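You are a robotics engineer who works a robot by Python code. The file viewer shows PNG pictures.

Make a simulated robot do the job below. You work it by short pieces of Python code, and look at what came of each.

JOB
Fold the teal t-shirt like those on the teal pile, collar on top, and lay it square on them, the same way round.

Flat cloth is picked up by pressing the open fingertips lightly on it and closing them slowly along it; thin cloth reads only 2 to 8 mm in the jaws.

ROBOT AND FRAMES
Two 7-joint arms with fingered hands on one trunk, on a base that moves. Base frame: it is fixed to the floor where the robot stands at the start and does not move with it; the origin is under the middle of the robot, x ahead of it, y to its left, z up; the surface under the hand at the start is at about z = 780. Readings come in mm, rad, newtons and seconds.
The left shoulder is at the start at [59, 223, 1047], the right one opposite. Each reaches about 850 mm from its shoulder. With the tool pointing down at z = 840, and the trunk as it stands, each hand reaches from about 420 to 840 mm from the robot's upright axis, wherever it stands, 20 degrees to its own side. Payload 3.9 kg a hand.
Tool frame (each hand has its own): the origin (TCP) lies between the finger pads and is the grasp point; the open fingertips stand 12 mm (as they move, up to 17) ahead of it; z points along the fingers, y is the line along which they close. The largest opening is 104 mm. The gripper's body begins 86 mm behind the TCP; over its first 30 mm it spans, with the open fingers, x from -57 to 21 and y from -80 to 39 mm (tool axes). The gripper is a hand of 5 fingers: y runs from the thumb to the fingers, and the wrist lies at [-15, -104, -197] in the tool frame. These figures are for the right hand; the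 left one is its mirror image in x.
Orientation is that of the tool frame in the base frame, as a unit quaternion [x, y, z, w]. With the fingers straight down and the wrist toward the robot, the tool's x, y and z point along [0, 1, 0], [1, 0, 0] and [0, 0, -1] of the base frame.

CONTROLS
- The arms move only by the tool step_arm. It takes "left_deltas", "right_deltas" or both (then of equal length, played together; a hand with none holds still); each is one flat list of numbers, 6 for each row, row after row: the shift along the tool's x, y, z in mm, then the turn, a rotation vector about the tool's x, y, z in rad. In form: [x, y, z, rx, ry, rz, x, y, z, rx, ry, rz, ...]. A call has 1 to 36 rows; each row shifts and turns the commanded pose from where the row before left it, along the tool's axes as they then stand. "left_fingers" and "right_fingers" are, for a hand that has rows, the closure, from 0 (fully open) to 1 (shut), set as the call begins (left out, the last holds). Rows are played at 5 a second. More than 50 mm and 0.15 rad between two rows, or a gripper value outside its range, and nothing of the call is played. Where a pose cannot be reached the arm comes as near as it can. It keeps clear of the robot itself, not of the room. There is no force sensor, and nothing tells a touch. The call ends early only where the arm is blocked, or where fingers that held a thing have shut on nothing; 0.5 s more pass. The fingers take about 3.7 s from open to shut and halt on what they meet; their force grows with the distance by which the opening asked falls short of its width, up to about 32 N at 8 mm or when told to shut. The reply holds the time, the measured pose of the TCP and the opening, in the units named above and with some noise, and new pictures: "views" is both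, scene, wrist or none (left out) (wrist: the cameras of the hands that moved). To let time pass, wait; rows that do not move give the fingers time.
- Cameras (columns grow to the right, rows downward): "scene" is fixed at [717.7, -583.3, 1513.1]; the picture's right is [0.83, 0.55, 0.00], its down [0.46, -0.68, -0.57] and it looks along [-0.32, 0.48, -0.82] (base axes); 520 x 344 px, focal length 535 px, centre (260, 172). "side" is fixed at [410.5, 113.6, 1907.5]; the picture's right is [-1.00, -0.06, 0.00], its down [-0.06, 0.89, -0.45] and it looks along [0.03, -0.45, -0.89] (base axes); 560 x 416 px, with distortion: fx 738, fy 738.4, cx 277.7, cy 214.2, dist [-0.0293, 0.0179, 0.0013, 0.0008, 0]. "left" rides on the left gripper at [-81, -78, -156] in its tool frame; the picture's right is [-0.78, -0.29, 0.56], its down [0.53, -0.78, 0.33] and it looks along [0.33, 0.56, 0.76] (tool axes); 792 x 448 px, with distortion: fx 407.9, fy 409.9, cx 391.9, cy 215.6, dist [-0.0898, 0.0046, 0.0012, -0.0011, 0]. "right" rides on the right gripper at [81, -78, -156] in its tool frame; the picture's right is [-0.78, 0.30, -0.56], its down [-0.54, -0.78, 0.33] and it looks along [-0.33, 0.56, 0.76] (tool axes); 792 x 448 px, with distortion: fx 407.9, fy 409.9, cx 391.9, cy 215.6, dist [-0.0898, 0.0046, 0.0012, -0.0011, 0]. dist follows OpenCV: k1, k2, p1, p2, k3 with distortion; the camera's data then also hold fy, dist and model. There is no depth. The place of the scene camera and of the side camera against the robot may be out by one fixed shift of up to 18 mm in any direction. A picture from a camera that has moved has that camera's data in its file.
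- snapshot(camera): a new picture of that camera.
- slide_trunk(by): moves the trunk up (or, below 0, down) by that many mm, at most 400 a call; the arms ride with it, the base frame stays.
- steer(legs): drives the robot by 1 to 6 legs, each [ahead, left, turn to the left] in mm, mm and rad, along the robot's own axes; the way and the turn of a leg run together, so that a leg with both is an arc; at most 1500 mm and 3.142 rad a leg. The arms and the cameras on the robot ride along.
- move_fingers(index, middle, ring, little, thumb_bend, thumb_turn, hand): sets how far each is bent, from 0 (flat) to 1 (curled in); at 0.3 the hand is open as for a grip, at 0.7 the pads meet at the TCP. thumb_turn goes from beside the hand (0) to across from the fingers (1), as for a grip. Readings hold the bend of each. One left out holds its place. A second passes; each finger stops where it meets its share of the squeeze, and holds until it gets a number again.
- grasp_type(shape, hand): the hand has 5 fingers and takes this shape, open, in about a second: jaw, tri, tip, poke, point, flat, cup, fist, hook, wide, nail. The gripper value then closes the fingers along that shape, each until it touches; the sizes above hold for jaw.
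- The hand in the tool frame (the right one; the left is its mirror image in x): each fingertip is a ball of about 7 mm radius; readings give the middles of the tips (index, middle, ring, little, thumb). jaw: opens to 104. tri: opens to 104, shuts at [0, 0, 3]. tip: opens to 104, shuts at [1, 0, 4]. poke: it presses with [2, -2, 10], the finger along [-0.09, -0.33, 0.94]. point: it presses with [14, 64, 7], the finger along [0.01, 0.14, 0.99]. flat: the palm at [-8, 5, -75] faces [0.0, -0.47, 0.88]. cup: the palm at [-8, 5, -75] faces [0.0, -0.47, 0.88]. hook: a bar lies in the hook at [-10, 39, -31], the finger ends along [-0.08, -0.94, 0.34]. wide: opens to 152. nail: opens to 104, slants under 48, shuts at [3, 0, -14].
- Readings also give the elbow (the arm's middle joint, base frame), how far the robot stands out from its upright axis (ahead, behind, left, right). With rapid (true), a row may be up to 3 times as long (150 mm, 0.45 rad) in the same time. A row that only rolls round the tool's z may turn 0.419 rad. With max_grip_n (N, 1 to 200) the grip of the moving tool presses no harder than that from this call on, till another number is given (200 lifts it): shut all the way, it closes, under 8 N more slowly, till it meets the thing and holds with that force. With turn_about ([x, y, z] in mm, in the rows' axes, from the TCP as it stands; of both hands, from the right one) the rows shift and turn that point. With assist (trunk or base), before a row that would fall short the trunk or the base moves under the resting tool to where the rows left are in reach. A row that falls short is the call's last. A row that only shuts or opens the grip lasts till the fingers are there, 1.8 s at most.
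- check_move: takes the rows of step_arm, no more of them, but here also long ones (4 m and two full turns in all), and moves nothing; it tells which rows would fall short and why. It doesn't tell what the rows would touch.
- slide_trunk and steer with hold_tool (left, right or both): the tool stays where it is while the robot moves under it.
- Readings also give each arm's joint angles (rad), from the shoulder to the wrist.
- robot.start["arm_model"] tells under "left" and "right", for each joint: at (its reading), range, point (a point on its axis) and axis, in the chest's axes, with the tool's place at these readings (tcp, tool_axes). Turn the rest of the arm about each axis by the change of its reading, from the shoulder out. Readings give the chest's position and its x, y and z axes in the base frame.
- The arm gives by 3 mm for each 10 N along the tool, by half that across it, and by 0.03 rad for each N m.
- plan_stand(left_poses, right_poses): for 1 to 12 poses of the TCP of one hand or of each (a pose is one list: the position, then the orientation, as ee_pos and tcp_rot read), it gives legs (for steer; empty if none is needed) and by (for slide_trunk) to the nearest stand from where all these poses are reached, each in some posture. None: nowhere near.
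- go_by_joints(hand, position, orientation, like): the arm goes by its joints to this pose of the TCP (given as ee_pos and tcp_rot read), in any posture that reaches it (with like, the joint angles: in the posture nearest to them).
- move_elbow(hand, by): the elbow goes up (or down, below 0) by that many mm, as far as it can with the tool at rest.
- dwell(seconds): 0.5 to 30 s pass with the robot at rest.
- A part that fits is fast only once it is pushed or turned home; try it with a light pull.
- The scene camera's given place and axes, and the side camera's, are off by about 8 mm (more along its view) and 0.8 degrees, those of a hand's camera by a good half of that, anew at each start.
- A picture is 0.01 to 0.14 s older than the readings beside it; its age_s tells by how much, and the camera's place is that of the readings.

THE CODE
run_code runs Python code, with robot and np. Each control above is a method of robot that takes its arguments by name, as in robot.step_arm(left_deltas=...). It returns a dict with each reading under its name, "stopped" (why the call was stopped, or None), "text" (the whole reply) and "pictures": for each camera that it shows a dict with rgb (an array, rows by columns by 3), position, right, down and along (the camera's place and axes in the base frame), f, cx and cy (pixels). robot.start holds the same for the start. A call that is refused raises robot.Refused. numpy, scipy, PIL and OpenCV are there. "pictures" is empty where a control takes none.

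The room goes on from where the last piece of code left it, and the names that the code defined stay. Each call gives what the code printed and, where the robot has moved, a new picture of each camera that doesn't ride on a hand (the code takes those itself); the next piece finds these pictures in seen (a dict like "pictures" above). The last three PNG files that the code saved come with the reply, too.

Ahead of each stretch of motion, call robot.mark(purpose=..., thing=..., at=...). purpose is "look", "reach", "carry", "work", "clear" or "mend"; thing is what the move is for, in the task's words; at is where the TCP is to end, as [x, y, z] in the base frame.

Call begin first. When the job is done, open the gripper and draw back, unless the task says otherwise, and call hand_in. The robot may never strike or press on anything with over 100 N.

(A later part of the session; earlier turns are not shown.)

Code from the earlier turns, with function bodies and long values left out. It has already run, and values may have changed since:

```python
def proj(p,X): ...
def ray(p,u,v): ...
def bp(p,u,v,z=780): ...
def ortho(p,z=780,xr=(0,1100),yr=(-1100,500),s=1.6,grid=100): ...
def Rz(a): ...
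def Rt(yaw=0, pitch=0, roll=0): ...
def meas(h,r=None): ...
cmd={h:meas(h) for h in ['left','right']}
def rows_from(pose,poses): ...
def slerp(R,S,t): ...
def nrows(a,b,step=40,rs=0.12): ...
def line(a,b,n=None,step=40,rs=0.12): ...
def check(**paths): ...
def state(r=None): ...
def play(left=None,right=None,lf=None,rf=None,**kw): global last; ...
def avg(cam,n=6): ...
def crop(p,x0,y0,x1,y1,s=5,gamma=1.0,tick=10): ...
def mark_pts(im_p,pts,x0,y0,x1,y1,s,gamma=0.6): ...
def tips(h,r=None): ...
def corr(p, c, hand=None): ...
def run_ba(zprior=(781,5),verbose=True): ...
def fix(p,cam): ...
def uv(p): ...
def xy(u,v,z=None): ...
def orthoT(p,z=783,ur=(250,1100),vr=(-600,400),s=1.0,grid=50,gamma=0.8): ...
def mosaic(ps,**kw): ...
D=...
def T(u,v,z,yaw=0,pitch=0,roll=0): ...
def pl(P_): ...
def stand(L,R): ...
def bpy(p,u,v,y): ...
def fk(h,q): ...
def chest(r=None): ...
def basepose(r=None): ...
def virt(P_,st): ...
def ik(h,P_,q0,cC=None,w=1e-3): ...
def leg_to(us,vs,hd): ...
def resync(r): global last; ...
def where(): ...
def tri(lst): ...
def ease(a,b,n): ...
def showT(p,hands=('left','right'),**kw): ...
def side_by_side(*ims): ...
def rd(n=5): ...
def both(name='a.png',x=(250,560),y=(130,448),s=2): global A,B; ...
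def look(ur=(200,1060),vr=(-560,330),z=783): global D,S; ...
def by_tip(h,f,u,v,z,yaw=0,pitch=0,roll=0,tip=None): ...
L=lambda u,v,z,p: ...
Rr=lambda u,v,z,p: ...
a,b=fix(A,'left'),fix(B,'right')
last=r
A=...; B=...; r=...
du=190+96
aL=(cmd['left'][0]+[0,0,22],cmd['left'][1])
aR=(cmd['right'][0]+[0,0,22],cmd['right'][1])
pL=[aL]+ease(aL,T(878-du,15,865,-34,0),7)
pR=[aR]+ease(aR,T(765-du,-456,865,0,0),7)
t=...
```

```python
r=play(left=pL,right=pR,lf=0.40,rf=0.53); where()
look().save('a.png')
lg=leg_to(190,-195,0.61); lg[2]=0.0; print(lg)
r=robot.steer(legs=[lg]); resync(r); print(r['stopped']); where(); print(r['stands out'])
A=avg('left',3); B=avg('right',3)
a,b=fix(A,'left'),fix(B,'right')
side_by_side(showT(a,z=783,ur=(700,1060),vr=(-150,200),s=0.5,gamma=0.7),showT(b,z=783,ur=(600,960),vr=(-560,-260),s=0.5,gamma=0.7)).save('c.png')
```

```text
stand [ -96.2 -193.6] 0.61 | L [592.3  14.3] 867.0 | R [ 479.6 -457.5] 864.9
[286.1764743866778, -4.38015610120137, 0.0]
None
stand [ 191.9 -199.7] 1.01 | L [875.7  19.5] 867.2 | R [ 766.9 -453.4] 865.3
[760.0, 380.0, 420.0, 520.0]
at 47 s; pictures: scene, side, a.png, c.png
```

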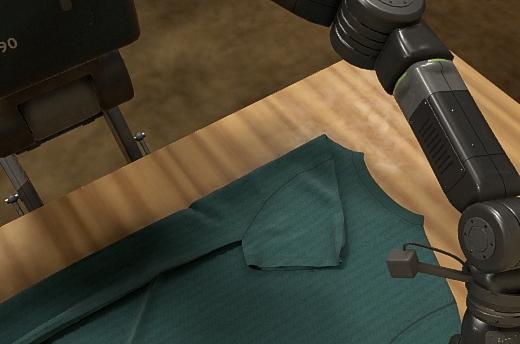

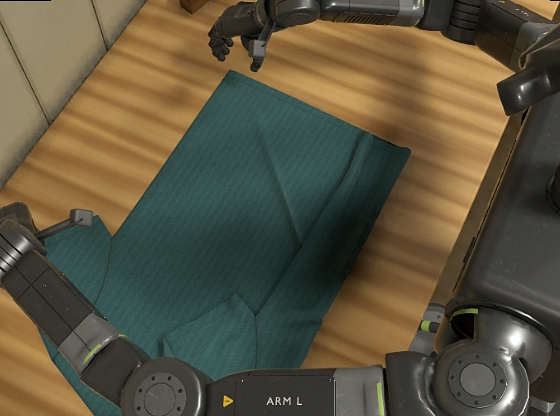

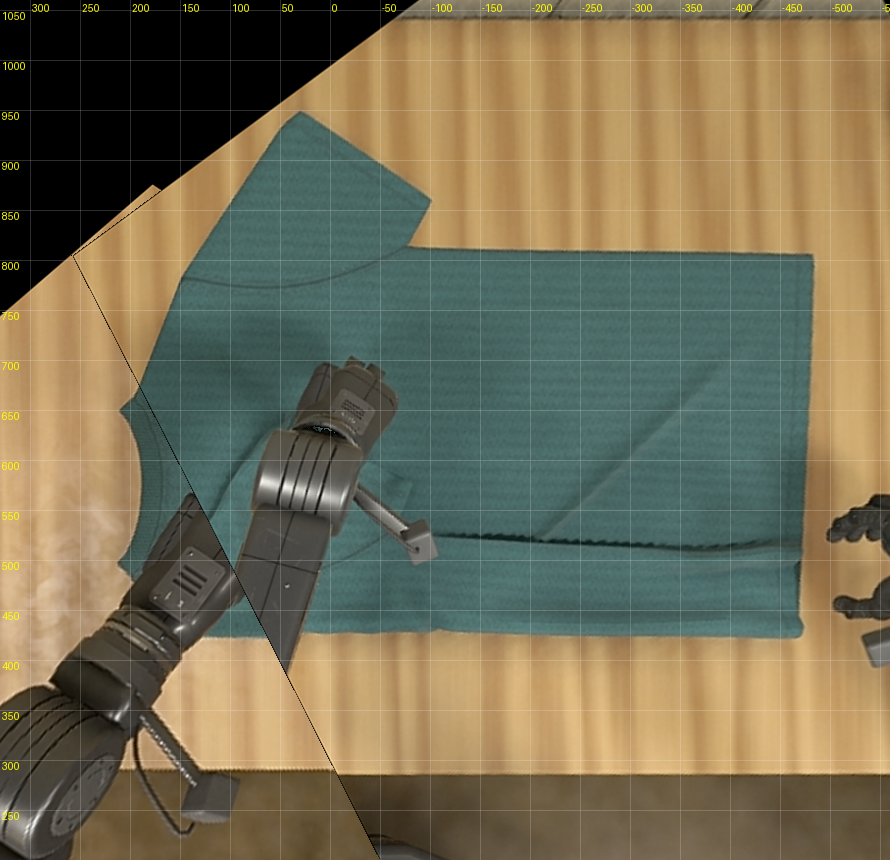

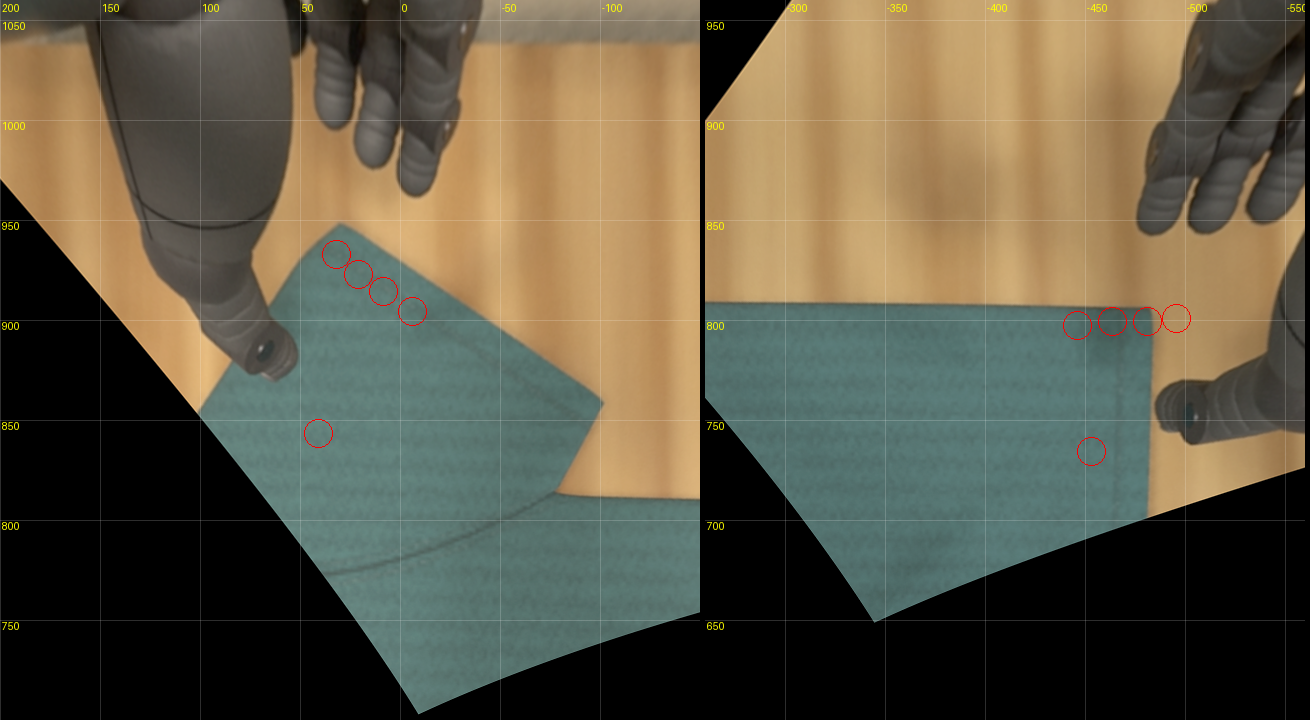

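```python
zs=[845,825,810,800,794,791]
gL=lambda z: T(880,17,z-0.5,-34,0.6); gR=lambda z: T(769,-455,z,0,0.9)
r=play(left=[gL(z) for z in zs],right=[gR(z) for z in zs]); state()
def tp(h): print(h,np.round([np.r_[uv(t),t[2]] for t in tips(h)],1).tolist(),last[h+'_gripper_width'])
tp('left'); tp('right')
both(x=(230,600),y=(100,448),s=2,name='c.png')
```

```text
left [ 817.3 -328.1  793.4] err [ 0.3 -0.6  2.9] rot err 0.004 w 62.6 elbow [516.0, -80.0, 1060.0] q [1.255, 0.358, -1.312, 0.583, 1.627, -0.768, -0.578]
right [ 530.8 -719.   793.1] err [ 0.1 -0.2  2.1] rot err 0.004 w 47.6 elbow [124.0, -724.0, 972.0] q [0.717, 0.7, -0.757, 1.56, 0.545, -1.117, 0.639]
t 48.4 base [98.8, -258.7, -0.383] chest [86.4, -252.1, 1166.8] [-281.0, 110.0] stopped None
left [[909.0, -9.3, 790.3], [918.8, 4.8, 790.0], [927.5, 17.4, 794.8], [937.5, 28.1, 806.0], [848.4, 38.1, 789.8]] 62.6
right [[799.4, -448.4, 789.3], [801.4, -465.7, 789.8], [801.4, -483.0, 793.7], [802.6, -498.0, 805.2], [736.6, -454.7, 789.1]] 47.6
at 48 s; pictures: scene, side, c.png
```

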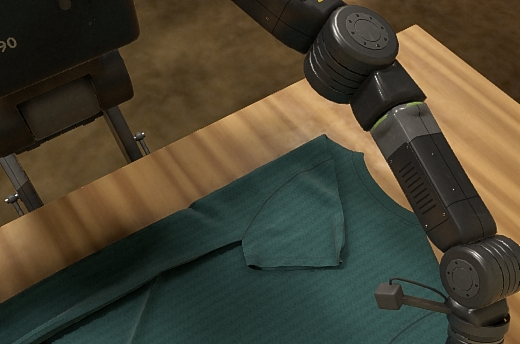

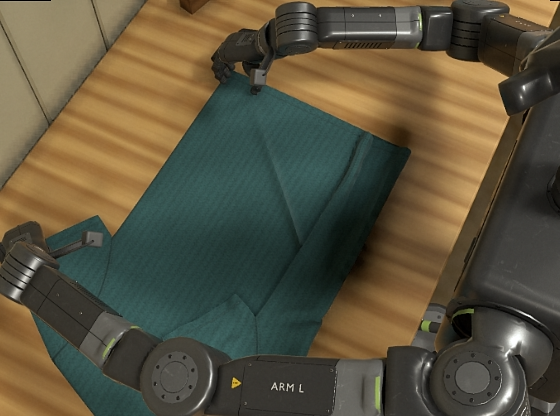

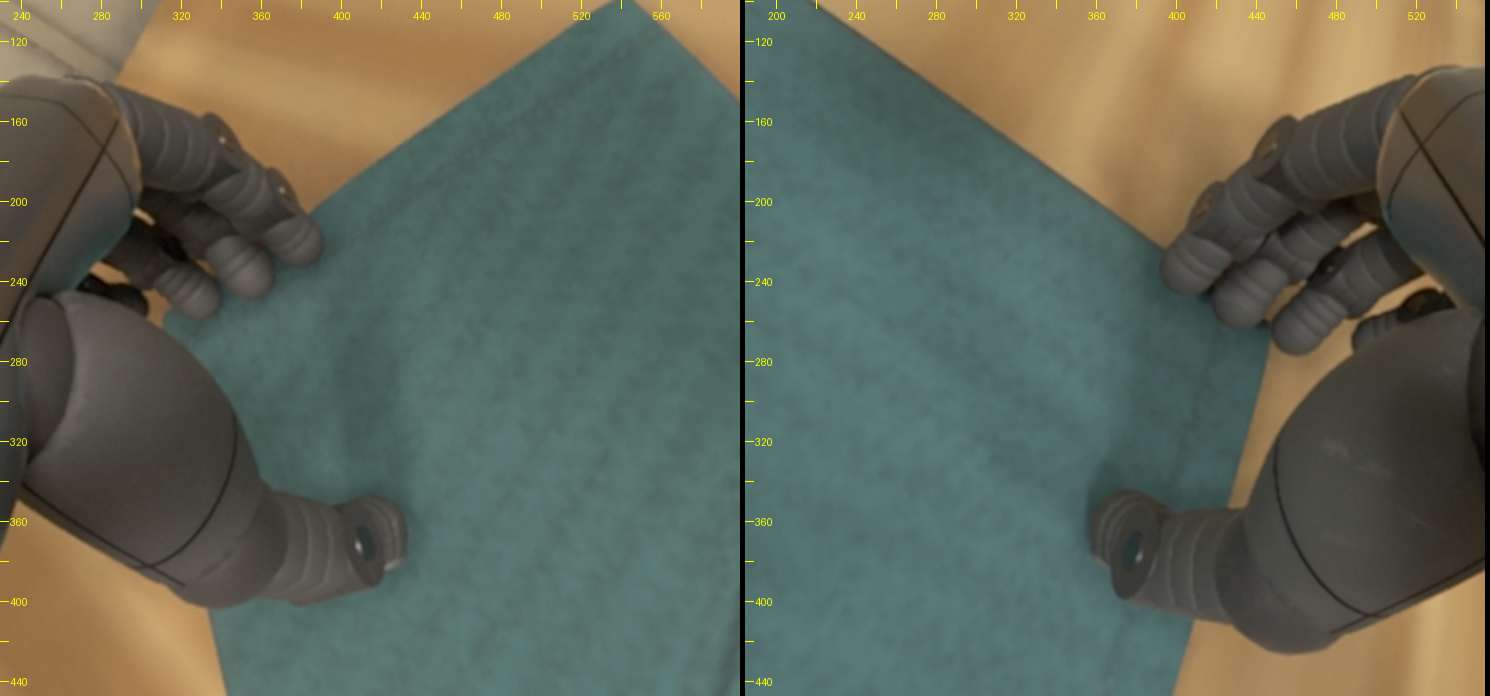

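```python
robot.mark(purpose='work',thing='pinch the far sleeve and hem corner of the teal t-shirt',at=xy(858,32,792).tolist())
dl=np.array([np.cos(np.radians(-34)),np.sin(np.radians(-34))])
sl=[3,6,9,12,15,18,21]; sr=[3,6,9,12,14,14,14]
pL=[T(880-s*dl[0],17-s*dl[1],791,-34,0.8) for s in sl]; pR=[T(769-s,-455,791,0,1.0) for s in sr]
r=play(left=pL,right=pR,lf=0.76,rf=0.76,max_grip_n=15); tp('left'); tp('right')
both(x=(230,600),y=(100,448),s=2,name='c.png')
```

```text
left [[868.8, 17.3, 789.9], [879.2, 30.7, 790.0], [886.3, 45.8, 791.7], [896.2, 58.0, 804.6], [853.6, 34.5, 791.3]] 16.4
right [[769.3, -449.4, 790.0], [771.9, -465.5, 790.1], [766.7, -483.5, 793.1], [767.8, -498.1, 804.0], [746.1, -455.1, 790.7]] 16.4
at 51 s; pictures: scene, side, c.png
```

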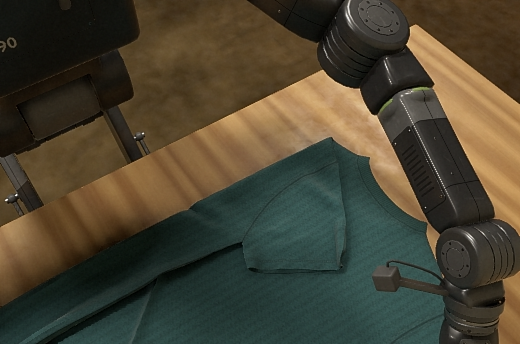

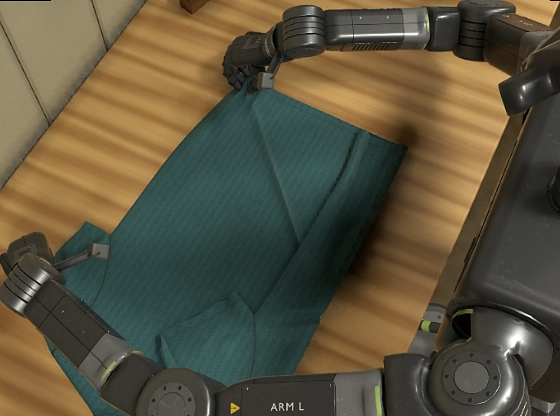

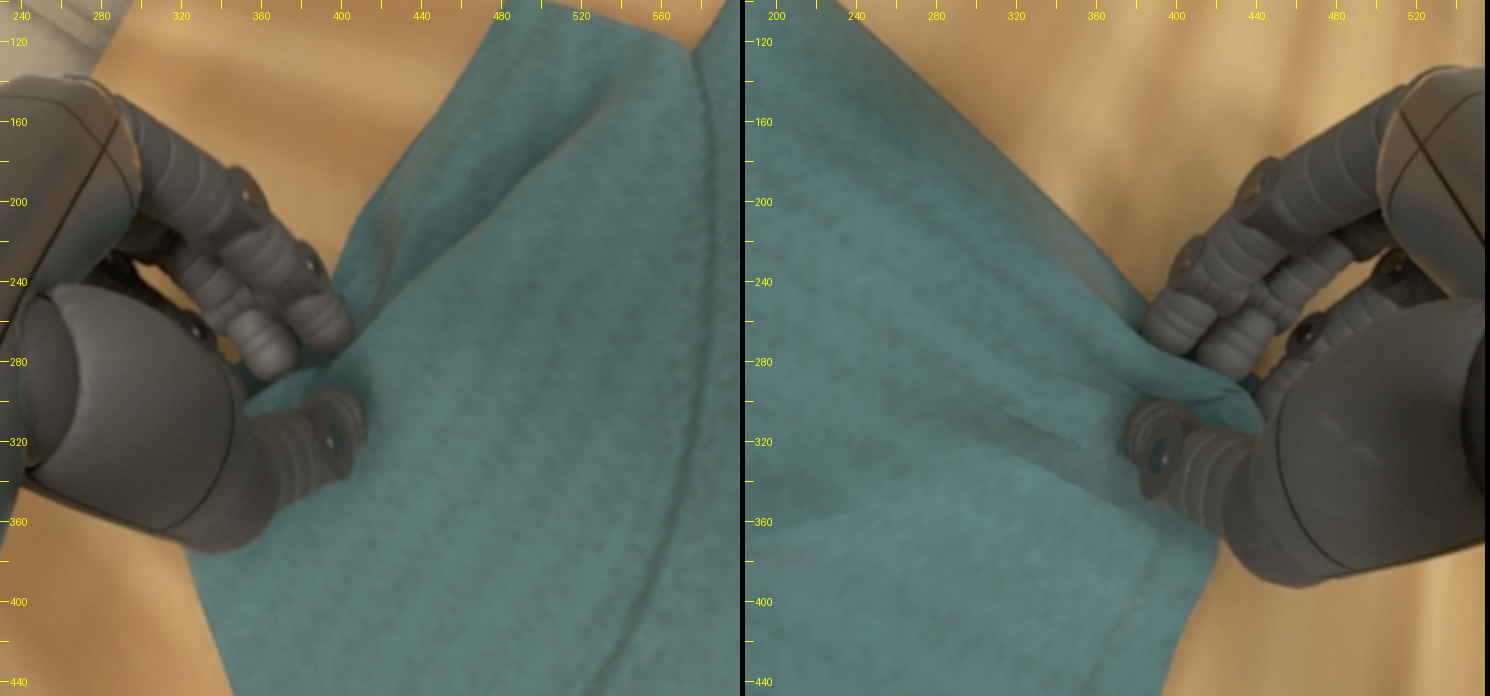

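```python
side_by_side(crop(A,320,220,460,360,6,0.5),crop(B,340,220,480,360,6,0.5)).save('c.png'); print(last['left_fingertips'],last['right_fingertips'])
look().save('a.png')
```

```text
[[-6.0, 11.0, 3.0], [10.9, 12.1, 3.0], [27.4, 9.6, 1.3], [43.1, 11.1, -11.6], [-0.3, -11.2, 1.4]] [[5.8, 13.8, 2.6], [-10.3, 16.4, 2.6], [-28.3, 11.3, -0.5], [-42.9, 12.7, -11.4], [0.0, -9.4, 1.4]]
at 51 s; pictures: c.png, a.png
```

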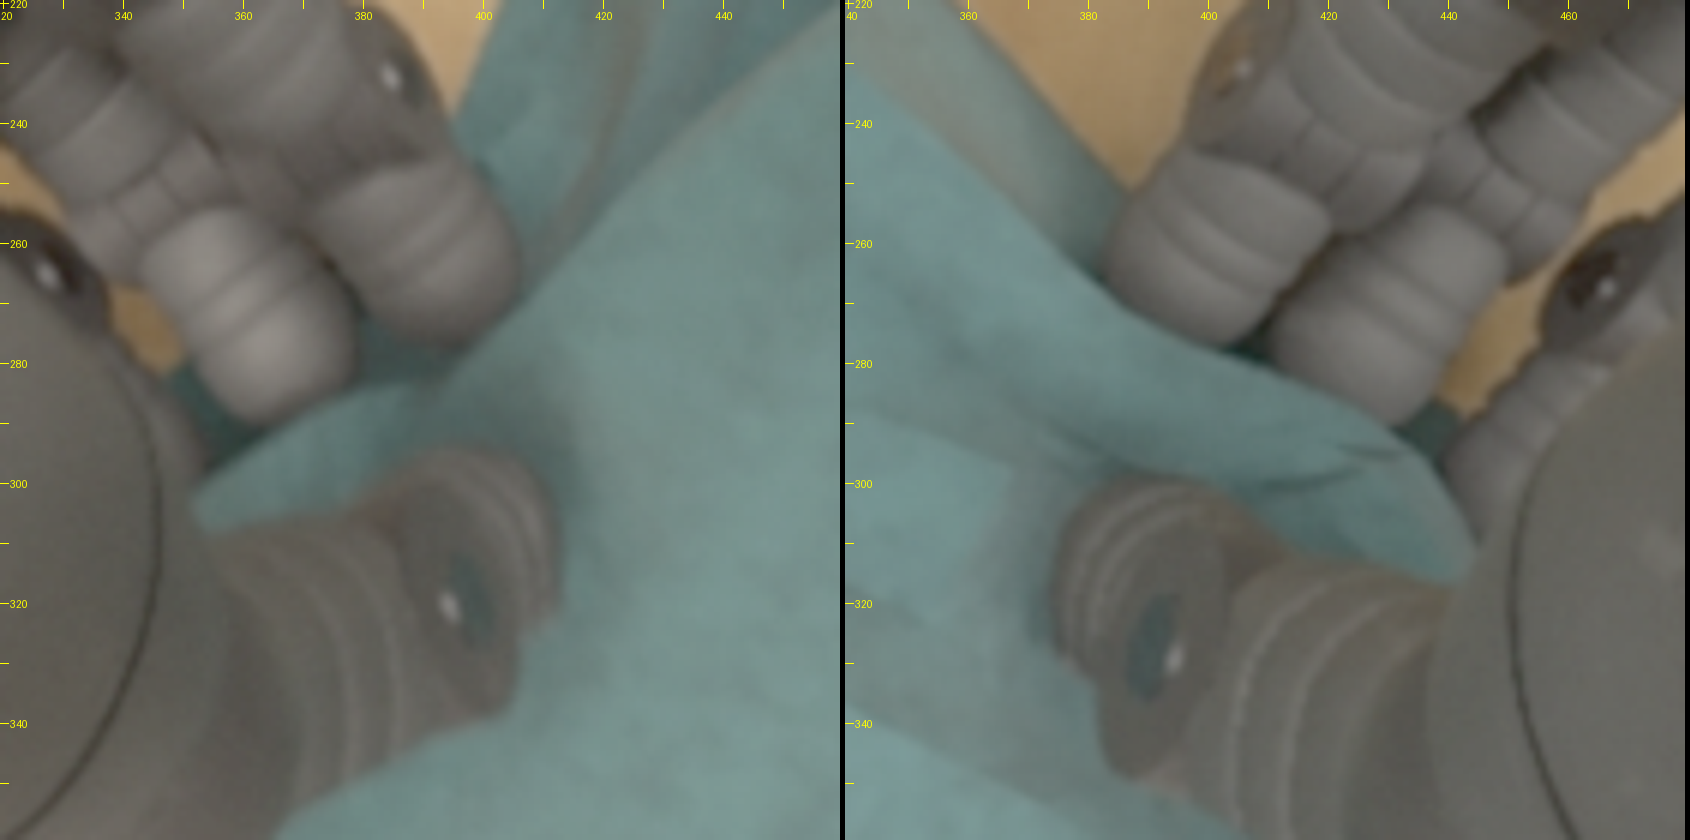

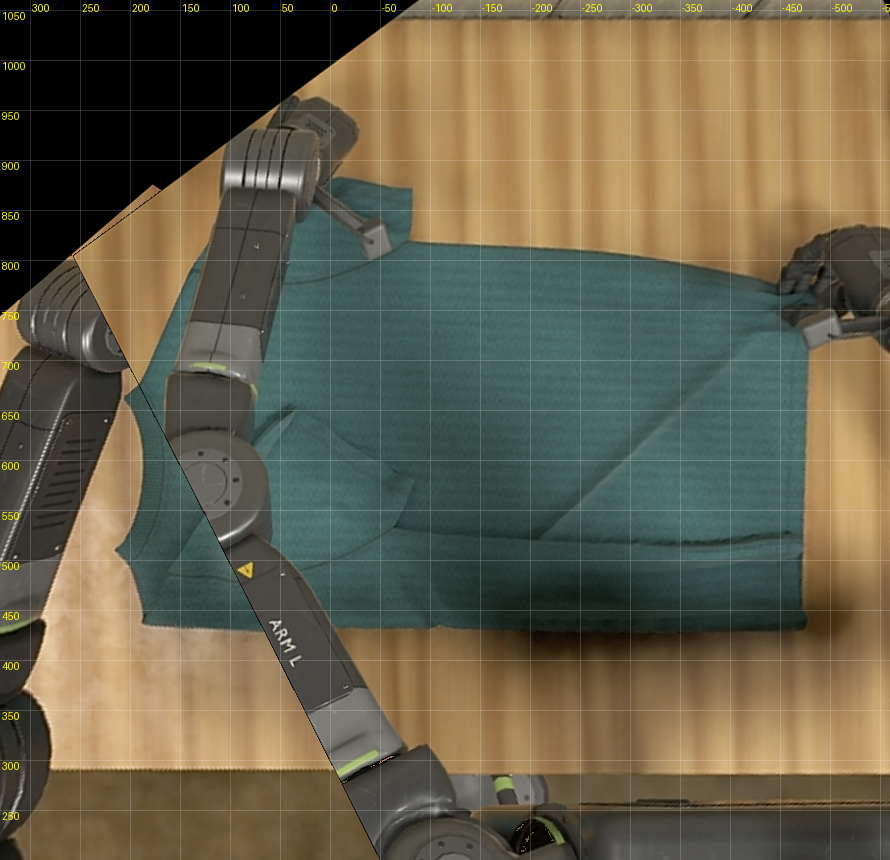

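```python
pL=[T(880-s*dl[0],17-s*dl[1],791,-34,0.8) for s in (23,25,25,25)]; pR=[T(769-s,-455,791.5,0,1.0) for s in (16,18,18,18)]
r=play(left=pL,right=pR,lf=1,rf=1,max_grip_n=15); tp('left'); tp('right')
A=avg('left',3); B=avg('right',3); c1=side_by_side(crop(A,320,220,460,360,5,0.5),crop(B,340,220,480,360,5,0.5)); c1.save('c.png')
print(last['left_fingertips'],last['right_fingertips'])
```

```text
left [[862.6, 21.5, 789.1], [872.4, 36.2, 789.2], [878.0, 51.3, 792.3], [887.6, 62.7, 805.5], [853.6, 33.9, 791.8]] 5.0
right [[762.4, -449.8, 789.6], [762.1, -467.2, 789.5], [759.7, -483.2, 792.1], [761.0, -498.4, 804.6], [747.3, -453.9, 791.0]] 9.4
[[-6.2, 6.9, 4.5], [11.5, 6.7, 4.4], [27.2, 3.0, 1.3], [42.0, 4.7, -11.8], [-0.9, -7.5, 1.6]] [[5.5, 10.9, 2.9], [-11.9, 10.7, 3.0], [-27.9, 8.4, 0.4], [-43.2, 9.9, -12.0], [1.3, -4.1, 1.2]]
at 52 s; pictures: scene, side, c.png
```

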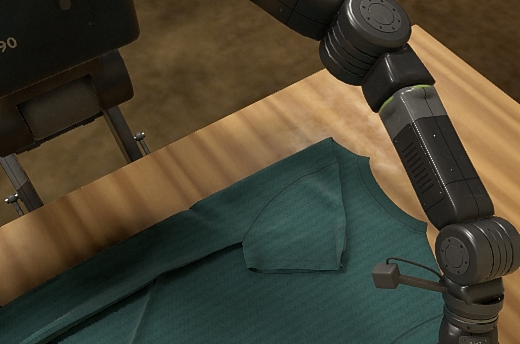

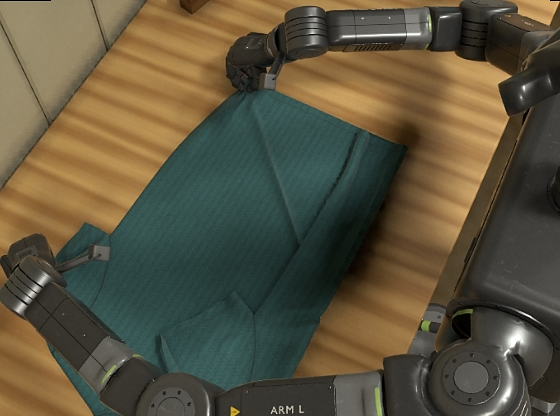

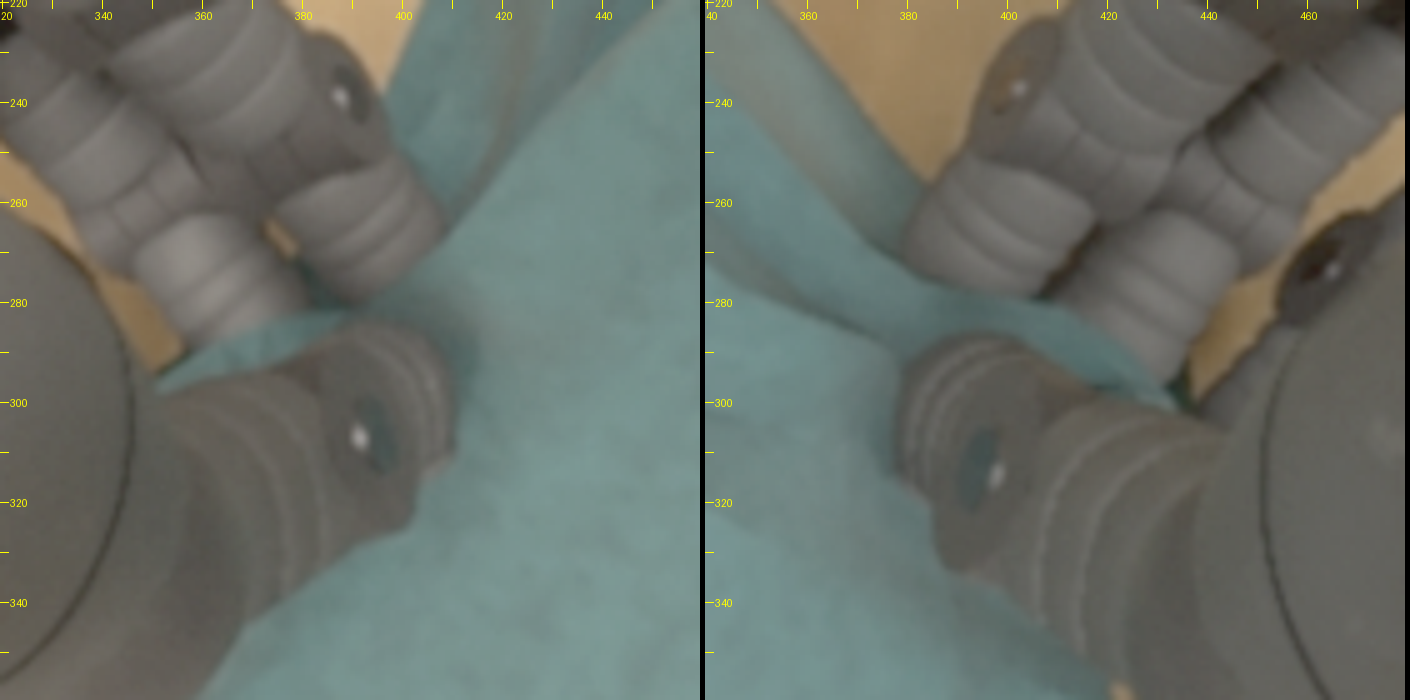

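```python
robot.mark(purpose='work',thing='fold the far side of the teal t-shirt in',at=xy(578,31,822).tolist())
def arcL(a):
    t=a/160; r_=144-8*t; ar=np.radians(a)
    return T(715+r_*np.cos(ar),31,792+r_*np.sin(ar)*0.95,-34+56*t,0.8+30*t)
def arcR(a):
    t=a/160; b=np.radians(140*t); r_=40+3*np.sin(np.pi*t)
    return T(711+r_*np.cos(b),-455,792+r_*np.sin(b),0,1+33*t)
an=[4,10,18,27,36,45]
t=check(left=[arcL(a) for a in an+list(range(55,161,15))],right=[arcR(a) for a in an+list(range(55,161,15))]); print(t[:200])
r=play(left=[arcL(a) for a in an],right=[arcR(a) for a in an]); tp('left'); tp('right'); print(last['left_fingertips'],last['right_fingertips'])
both(x=(200,700),y=(60,448),s=1,name='c.png')
```

```text
every row is in reach
left fingertips at the last pose, as now bent (base frame): [[561.0, -207.0, 835.0], [561.0, -190.0, 835.0], [556.0, -173.0, 835.0], [551.0, -158.0, 847.0], [547.0, -201.0, 830.0
left [[821.1, 23.9, 884.0], [823.2, 40.1, 885.5], [823.9, 57.0, 887.6], [827.9, 72.8, 899.6], [809.0, 32.7, 885.0]] 0.8
right [[755.4, -448.8, 817.4], [754.0, -466.1, 817.8], [749.4, -482.6, 820.0], [750.3, -497.0, 832.2], [740.1, -453.2, 817.1]] 6.0
[[-5.0, 7.0, 4.3], [11.0, 4.2, 2.3], [27.3, 0.0, -0.4], [43.6, 0.9, -12.3], [-0.4, -6.9, 1.0]] [[5.7, 11.0, 3.6], [-11.6, 9.7, 3.0], [-28.1, 5.6, 0.1], [-42.5, 8.7, -11.7], [1.3, -4.1, 1.2]]
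at 55 s; pictures: scene, side, c.png
```

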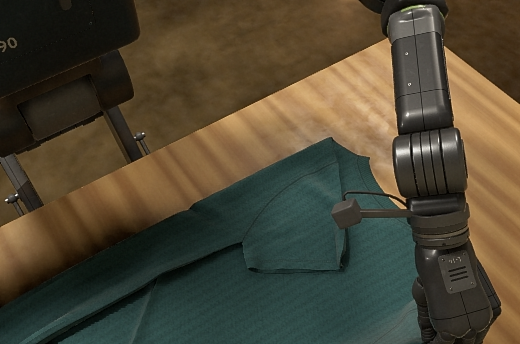

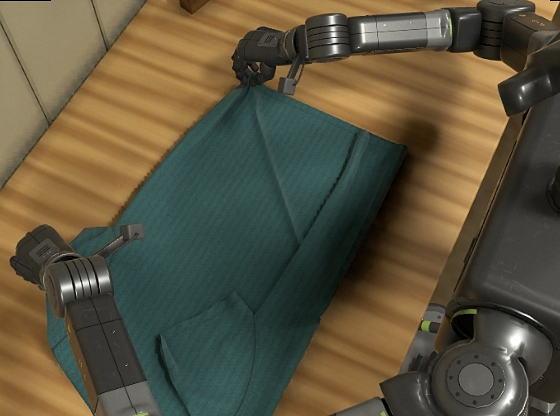

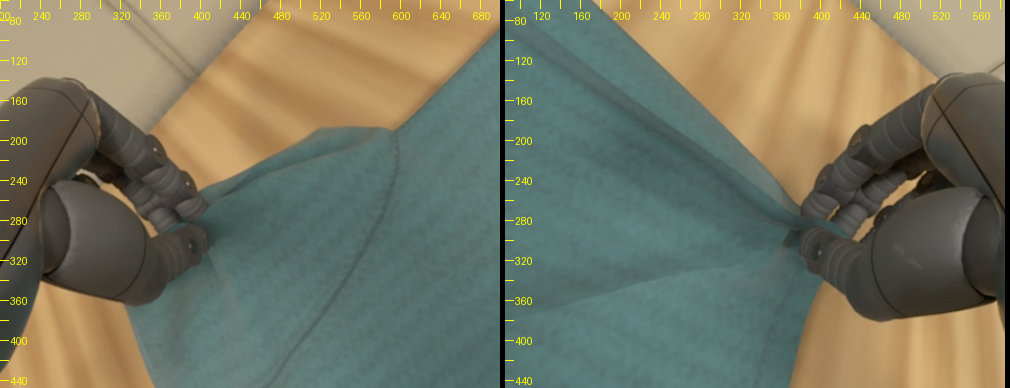

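```python
an=list(range(55,161,10))[:-1]+[152,158]
r=play(left=[arcL(a) for a in an],right=[arcR(a) for a in an]); tp('left'); tp('right')
look().save('b.png'); both(x=(150,785),y=(0,448),s=1,name='c.png')
```

```text
left [[597.8, 29.2, 839.0], [591.3, 43.6, 838.6], [578.7, 56.3, 839.7], [567.9, 69.6, 850.5], [584.1, 30.1, 834.6]] 0.8
right [[693.3, -449.3, 821.7], [691.9, -466.6, 821.4], [686.9, -483.1, 821.6], [683.0, -497.6, 833.1], [679.5, -453.2, 815.4]] 6.0
at 60 s; pictures: scene, side, b.png, c.png
```

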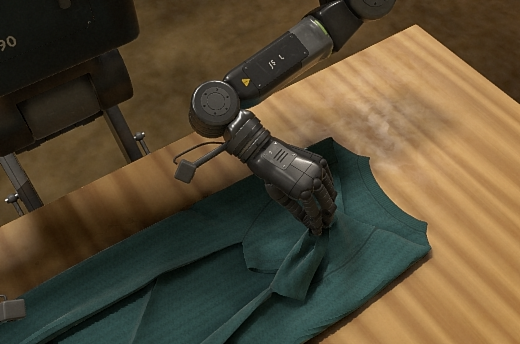

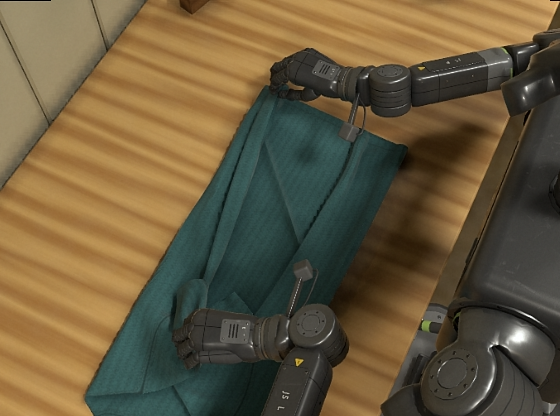

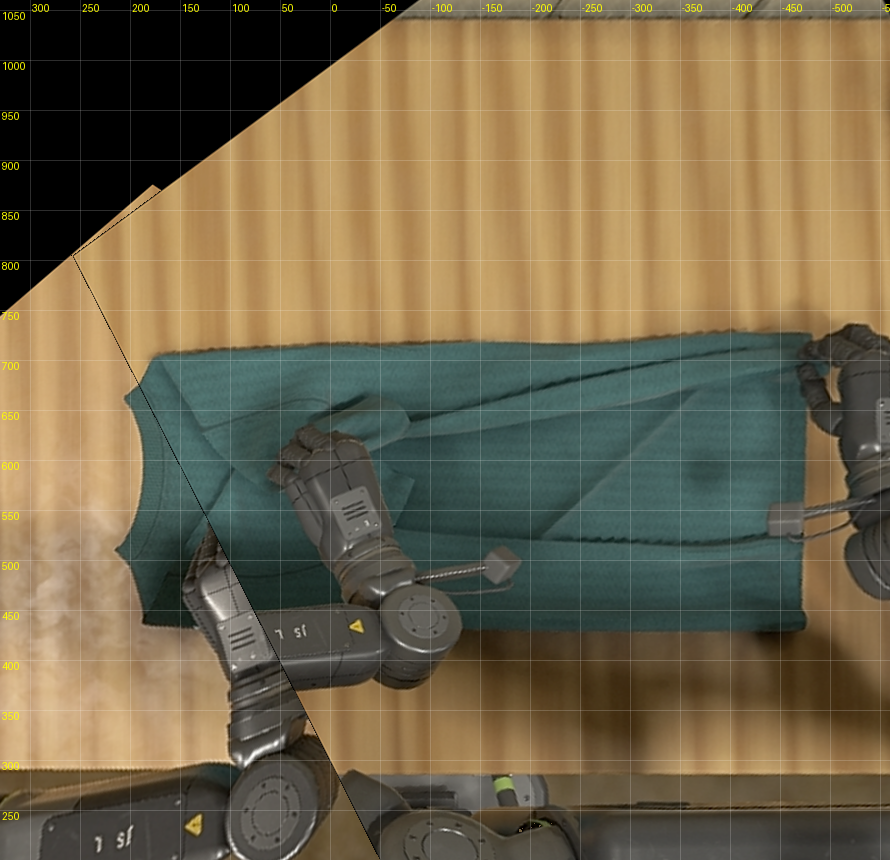

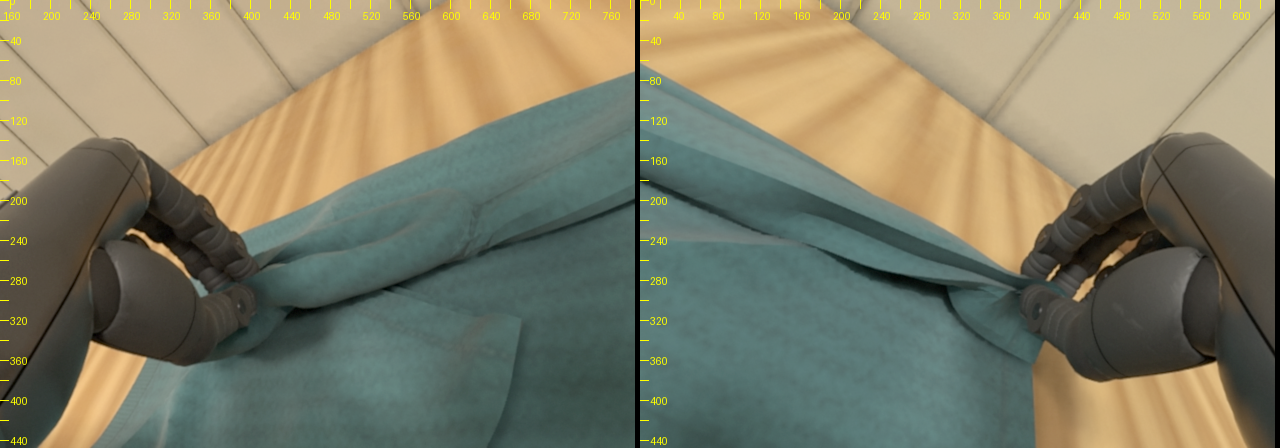

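```python
pL=[T(589,31,836,21,29),T(589,31,829,21,28),T(589,31,824,21,27)]
pR=[T(673,-455,817,0,33),T(666,-455,815,0,33),T(661,-455,813,0,33)]
r=play(left=pL,right=pR)
pL=[T(589-1.5*k,31,824+0.6*k,21,27-3*k) for k in range(1,6)]
pR=[T(661-1.5*k,-455,813+0.8*k,0,33-4*k) for k in range(1,6)]
r=play(left=pL,right=pR,lf=0.72,rf=0.72); tp('left'); tp('right')
look().save('b.png'); A=avg('left',3); B=avg('right',3)
crop(A,200,100,785,448,3,0.6,20).save('c.png'); crop(B,0,100,585,448,3,0.6,20).save('d.png')
```

```text
left [[603.6, 33.3, 826.2], [598.4, 49.6, 826.0], [592.0, 64.9, 830.0], [585.5, 79.5, 842.0], [561.3, 22.7, 818.5]] 26.8
right [[676.6, -449.5, 818.6], [677.3, -465.9, 817.7], [675.2, -483.0, 822.4], [675.2, -497.9, 834.1], [632.9, -454.4, 809.2]] 30.0
at 65 s; pictures: scene, side, b.png, c.png, d.png
```

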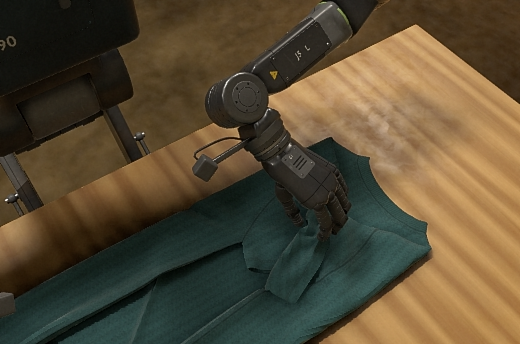

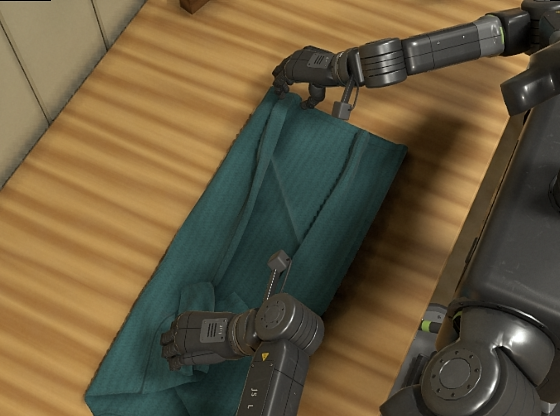

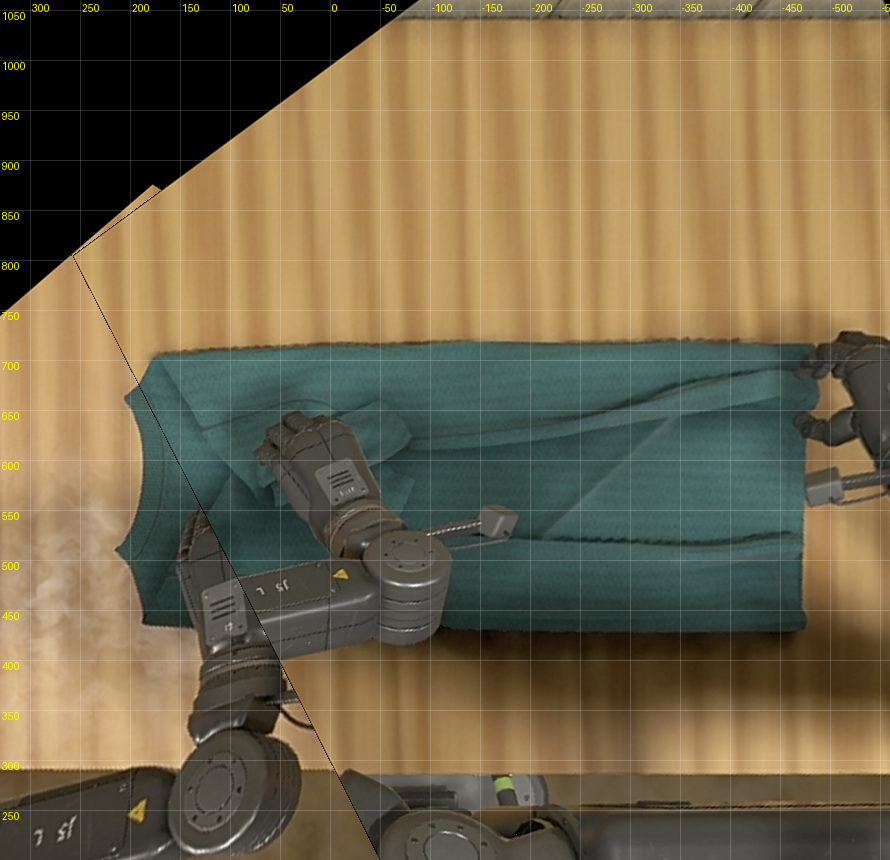

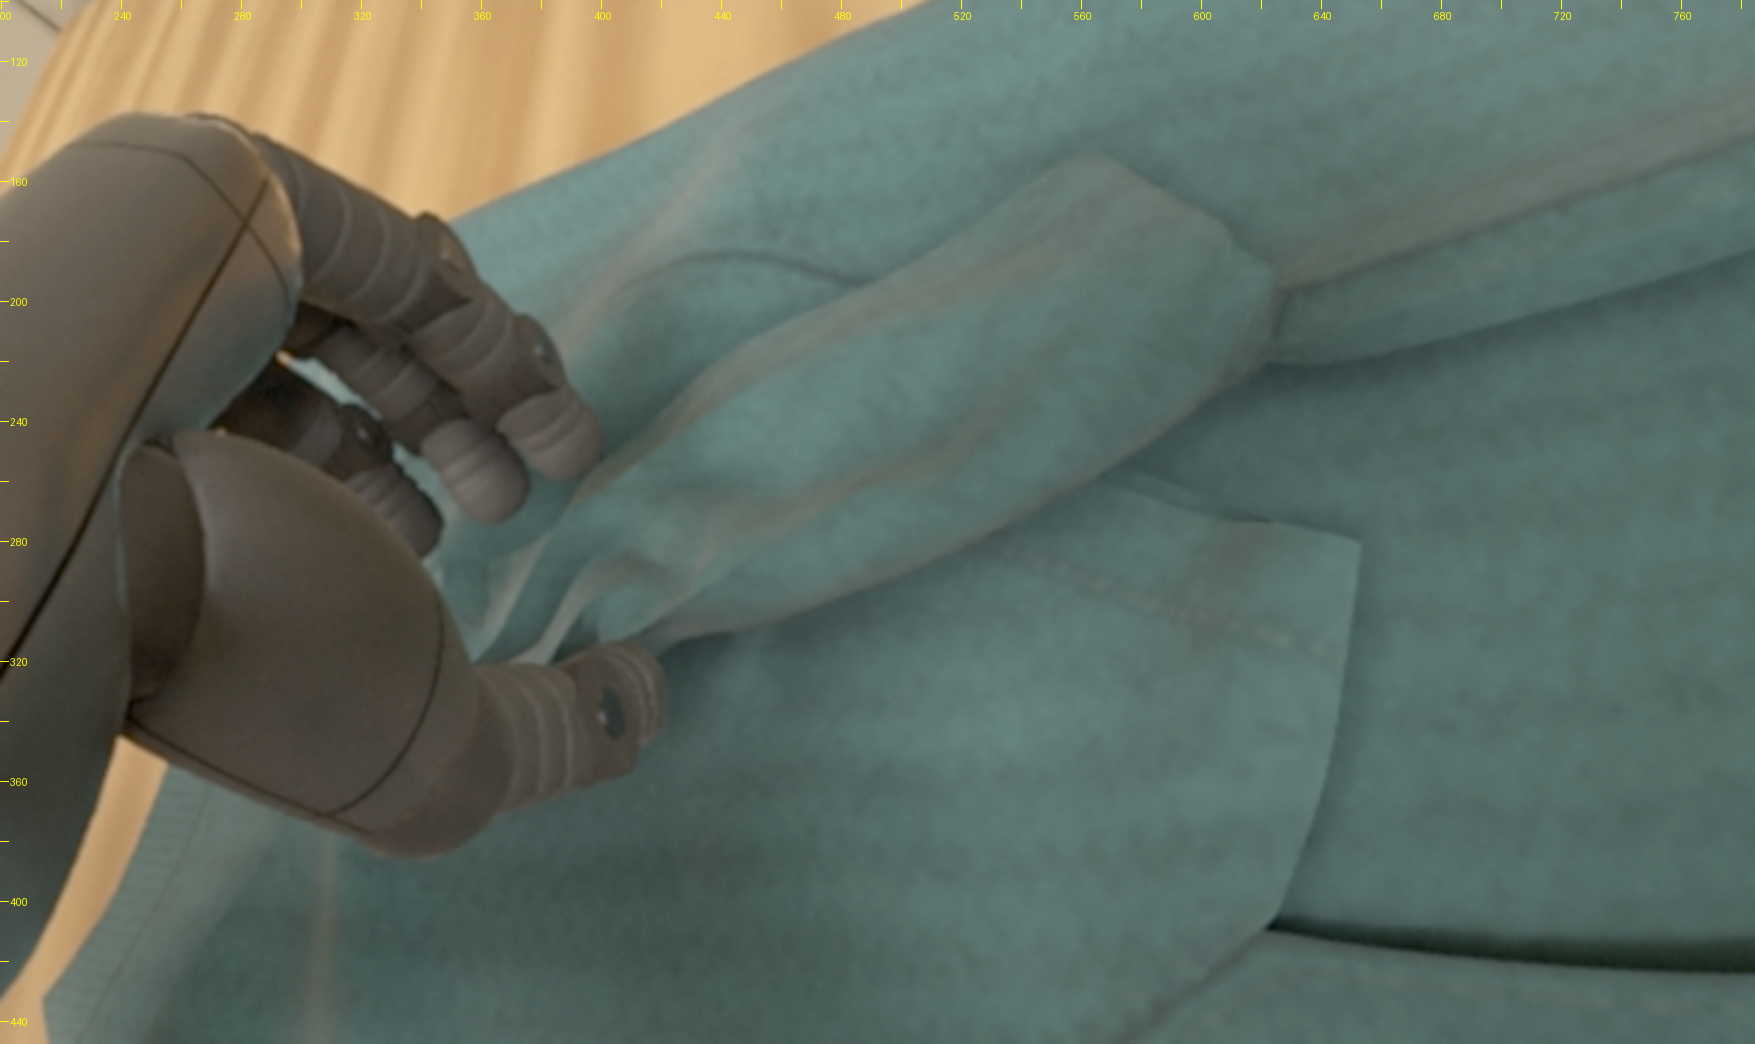

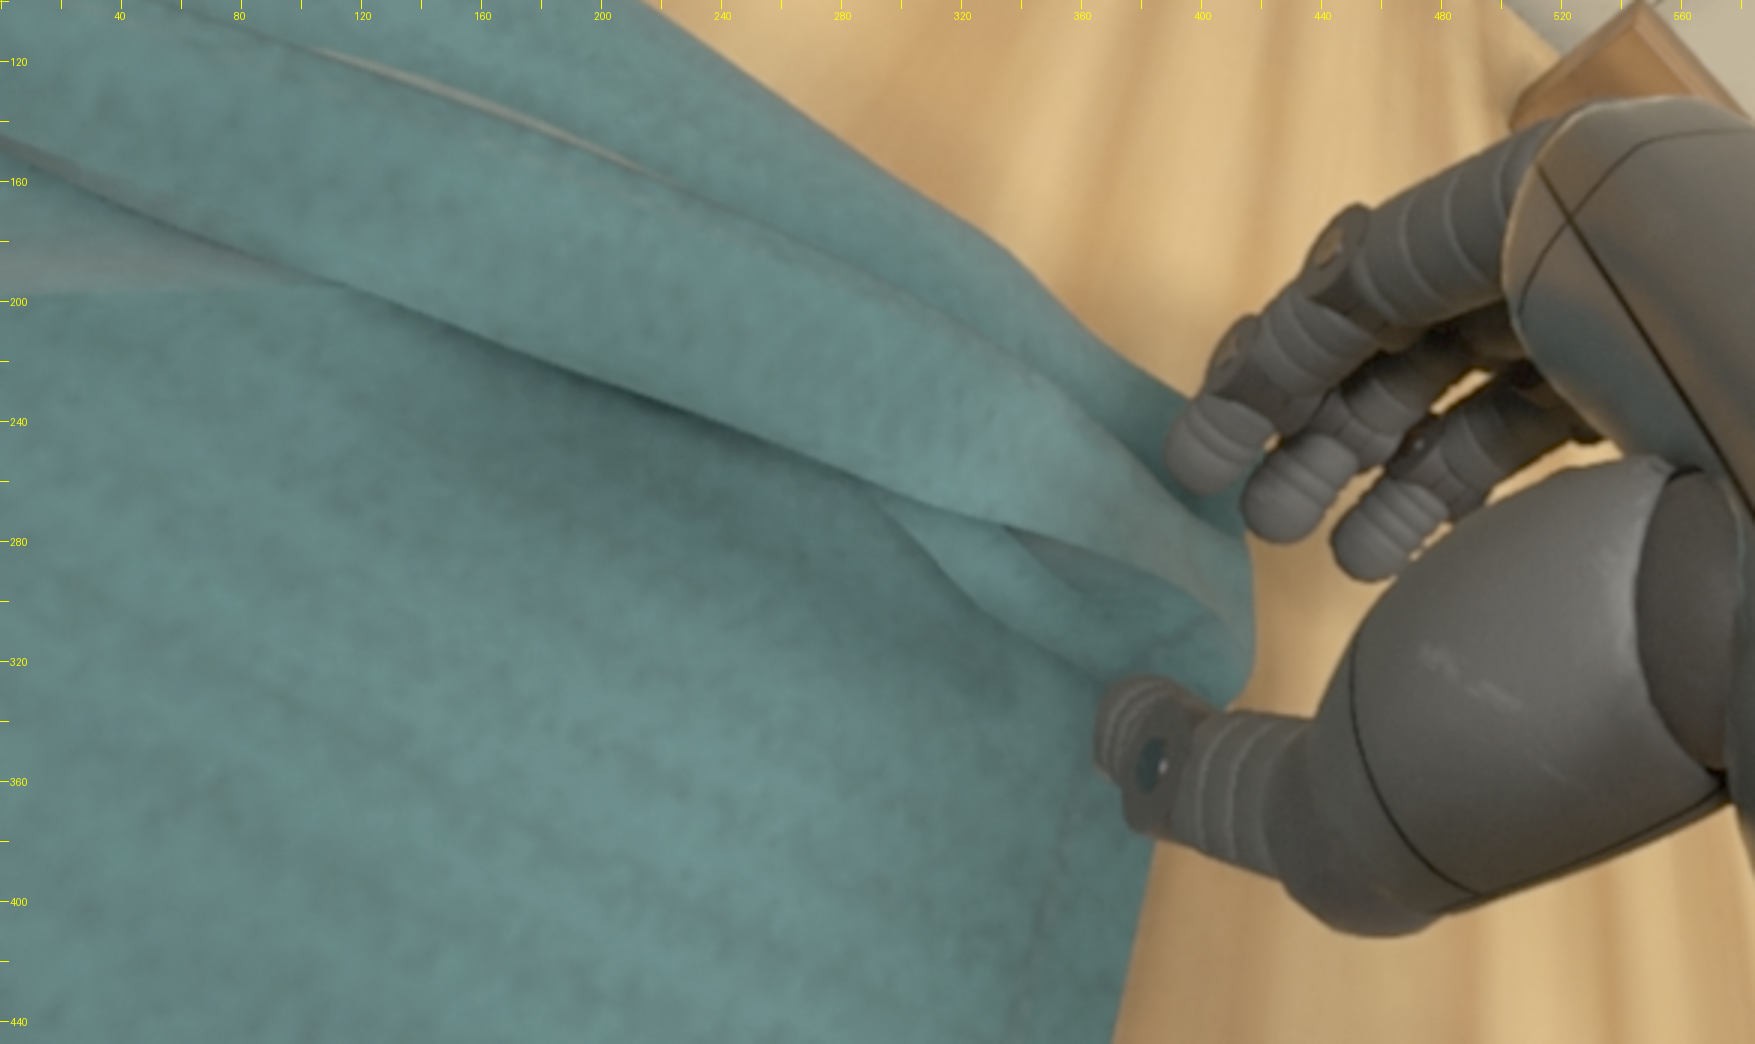

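```python
a,b,s_,d_=fix(A,'left'),fix(B,'right'),fix(S,'scene'),fix(D,'side')
side_by_side(crop(S,220,190,380,330,5,0.6),crop(D,225,70,325,200,6,0.6)).save('c.png')
print(tri([(a,653,280),(s_,249,269)]),tri([(a,562,150),(s_,296,303)]),tri([(a,622,219),(s_,264,289)]))
side_by_side(showT(a,z=805,ur=(470,750),vr=(-150,200),s=0.5,gamma=0.6),showT(b,z=800,ur=(550,830),vr=(-520,-200),s=0.5,gamma=0.6)).save('a.png')
```

```text
(array([578.5, -78.3, 796.2]), [np.float64(0.6), np.float64(0.6)]) (array([659.5, -50.2, 793.4]), [np.float64(0.6), np.float64(0.6)]) (array([613.9, -72.8, 786.2]), [np.float64(1.5), np.float64(1.5)])
at 65 s; pictures: c.png, a.png
```

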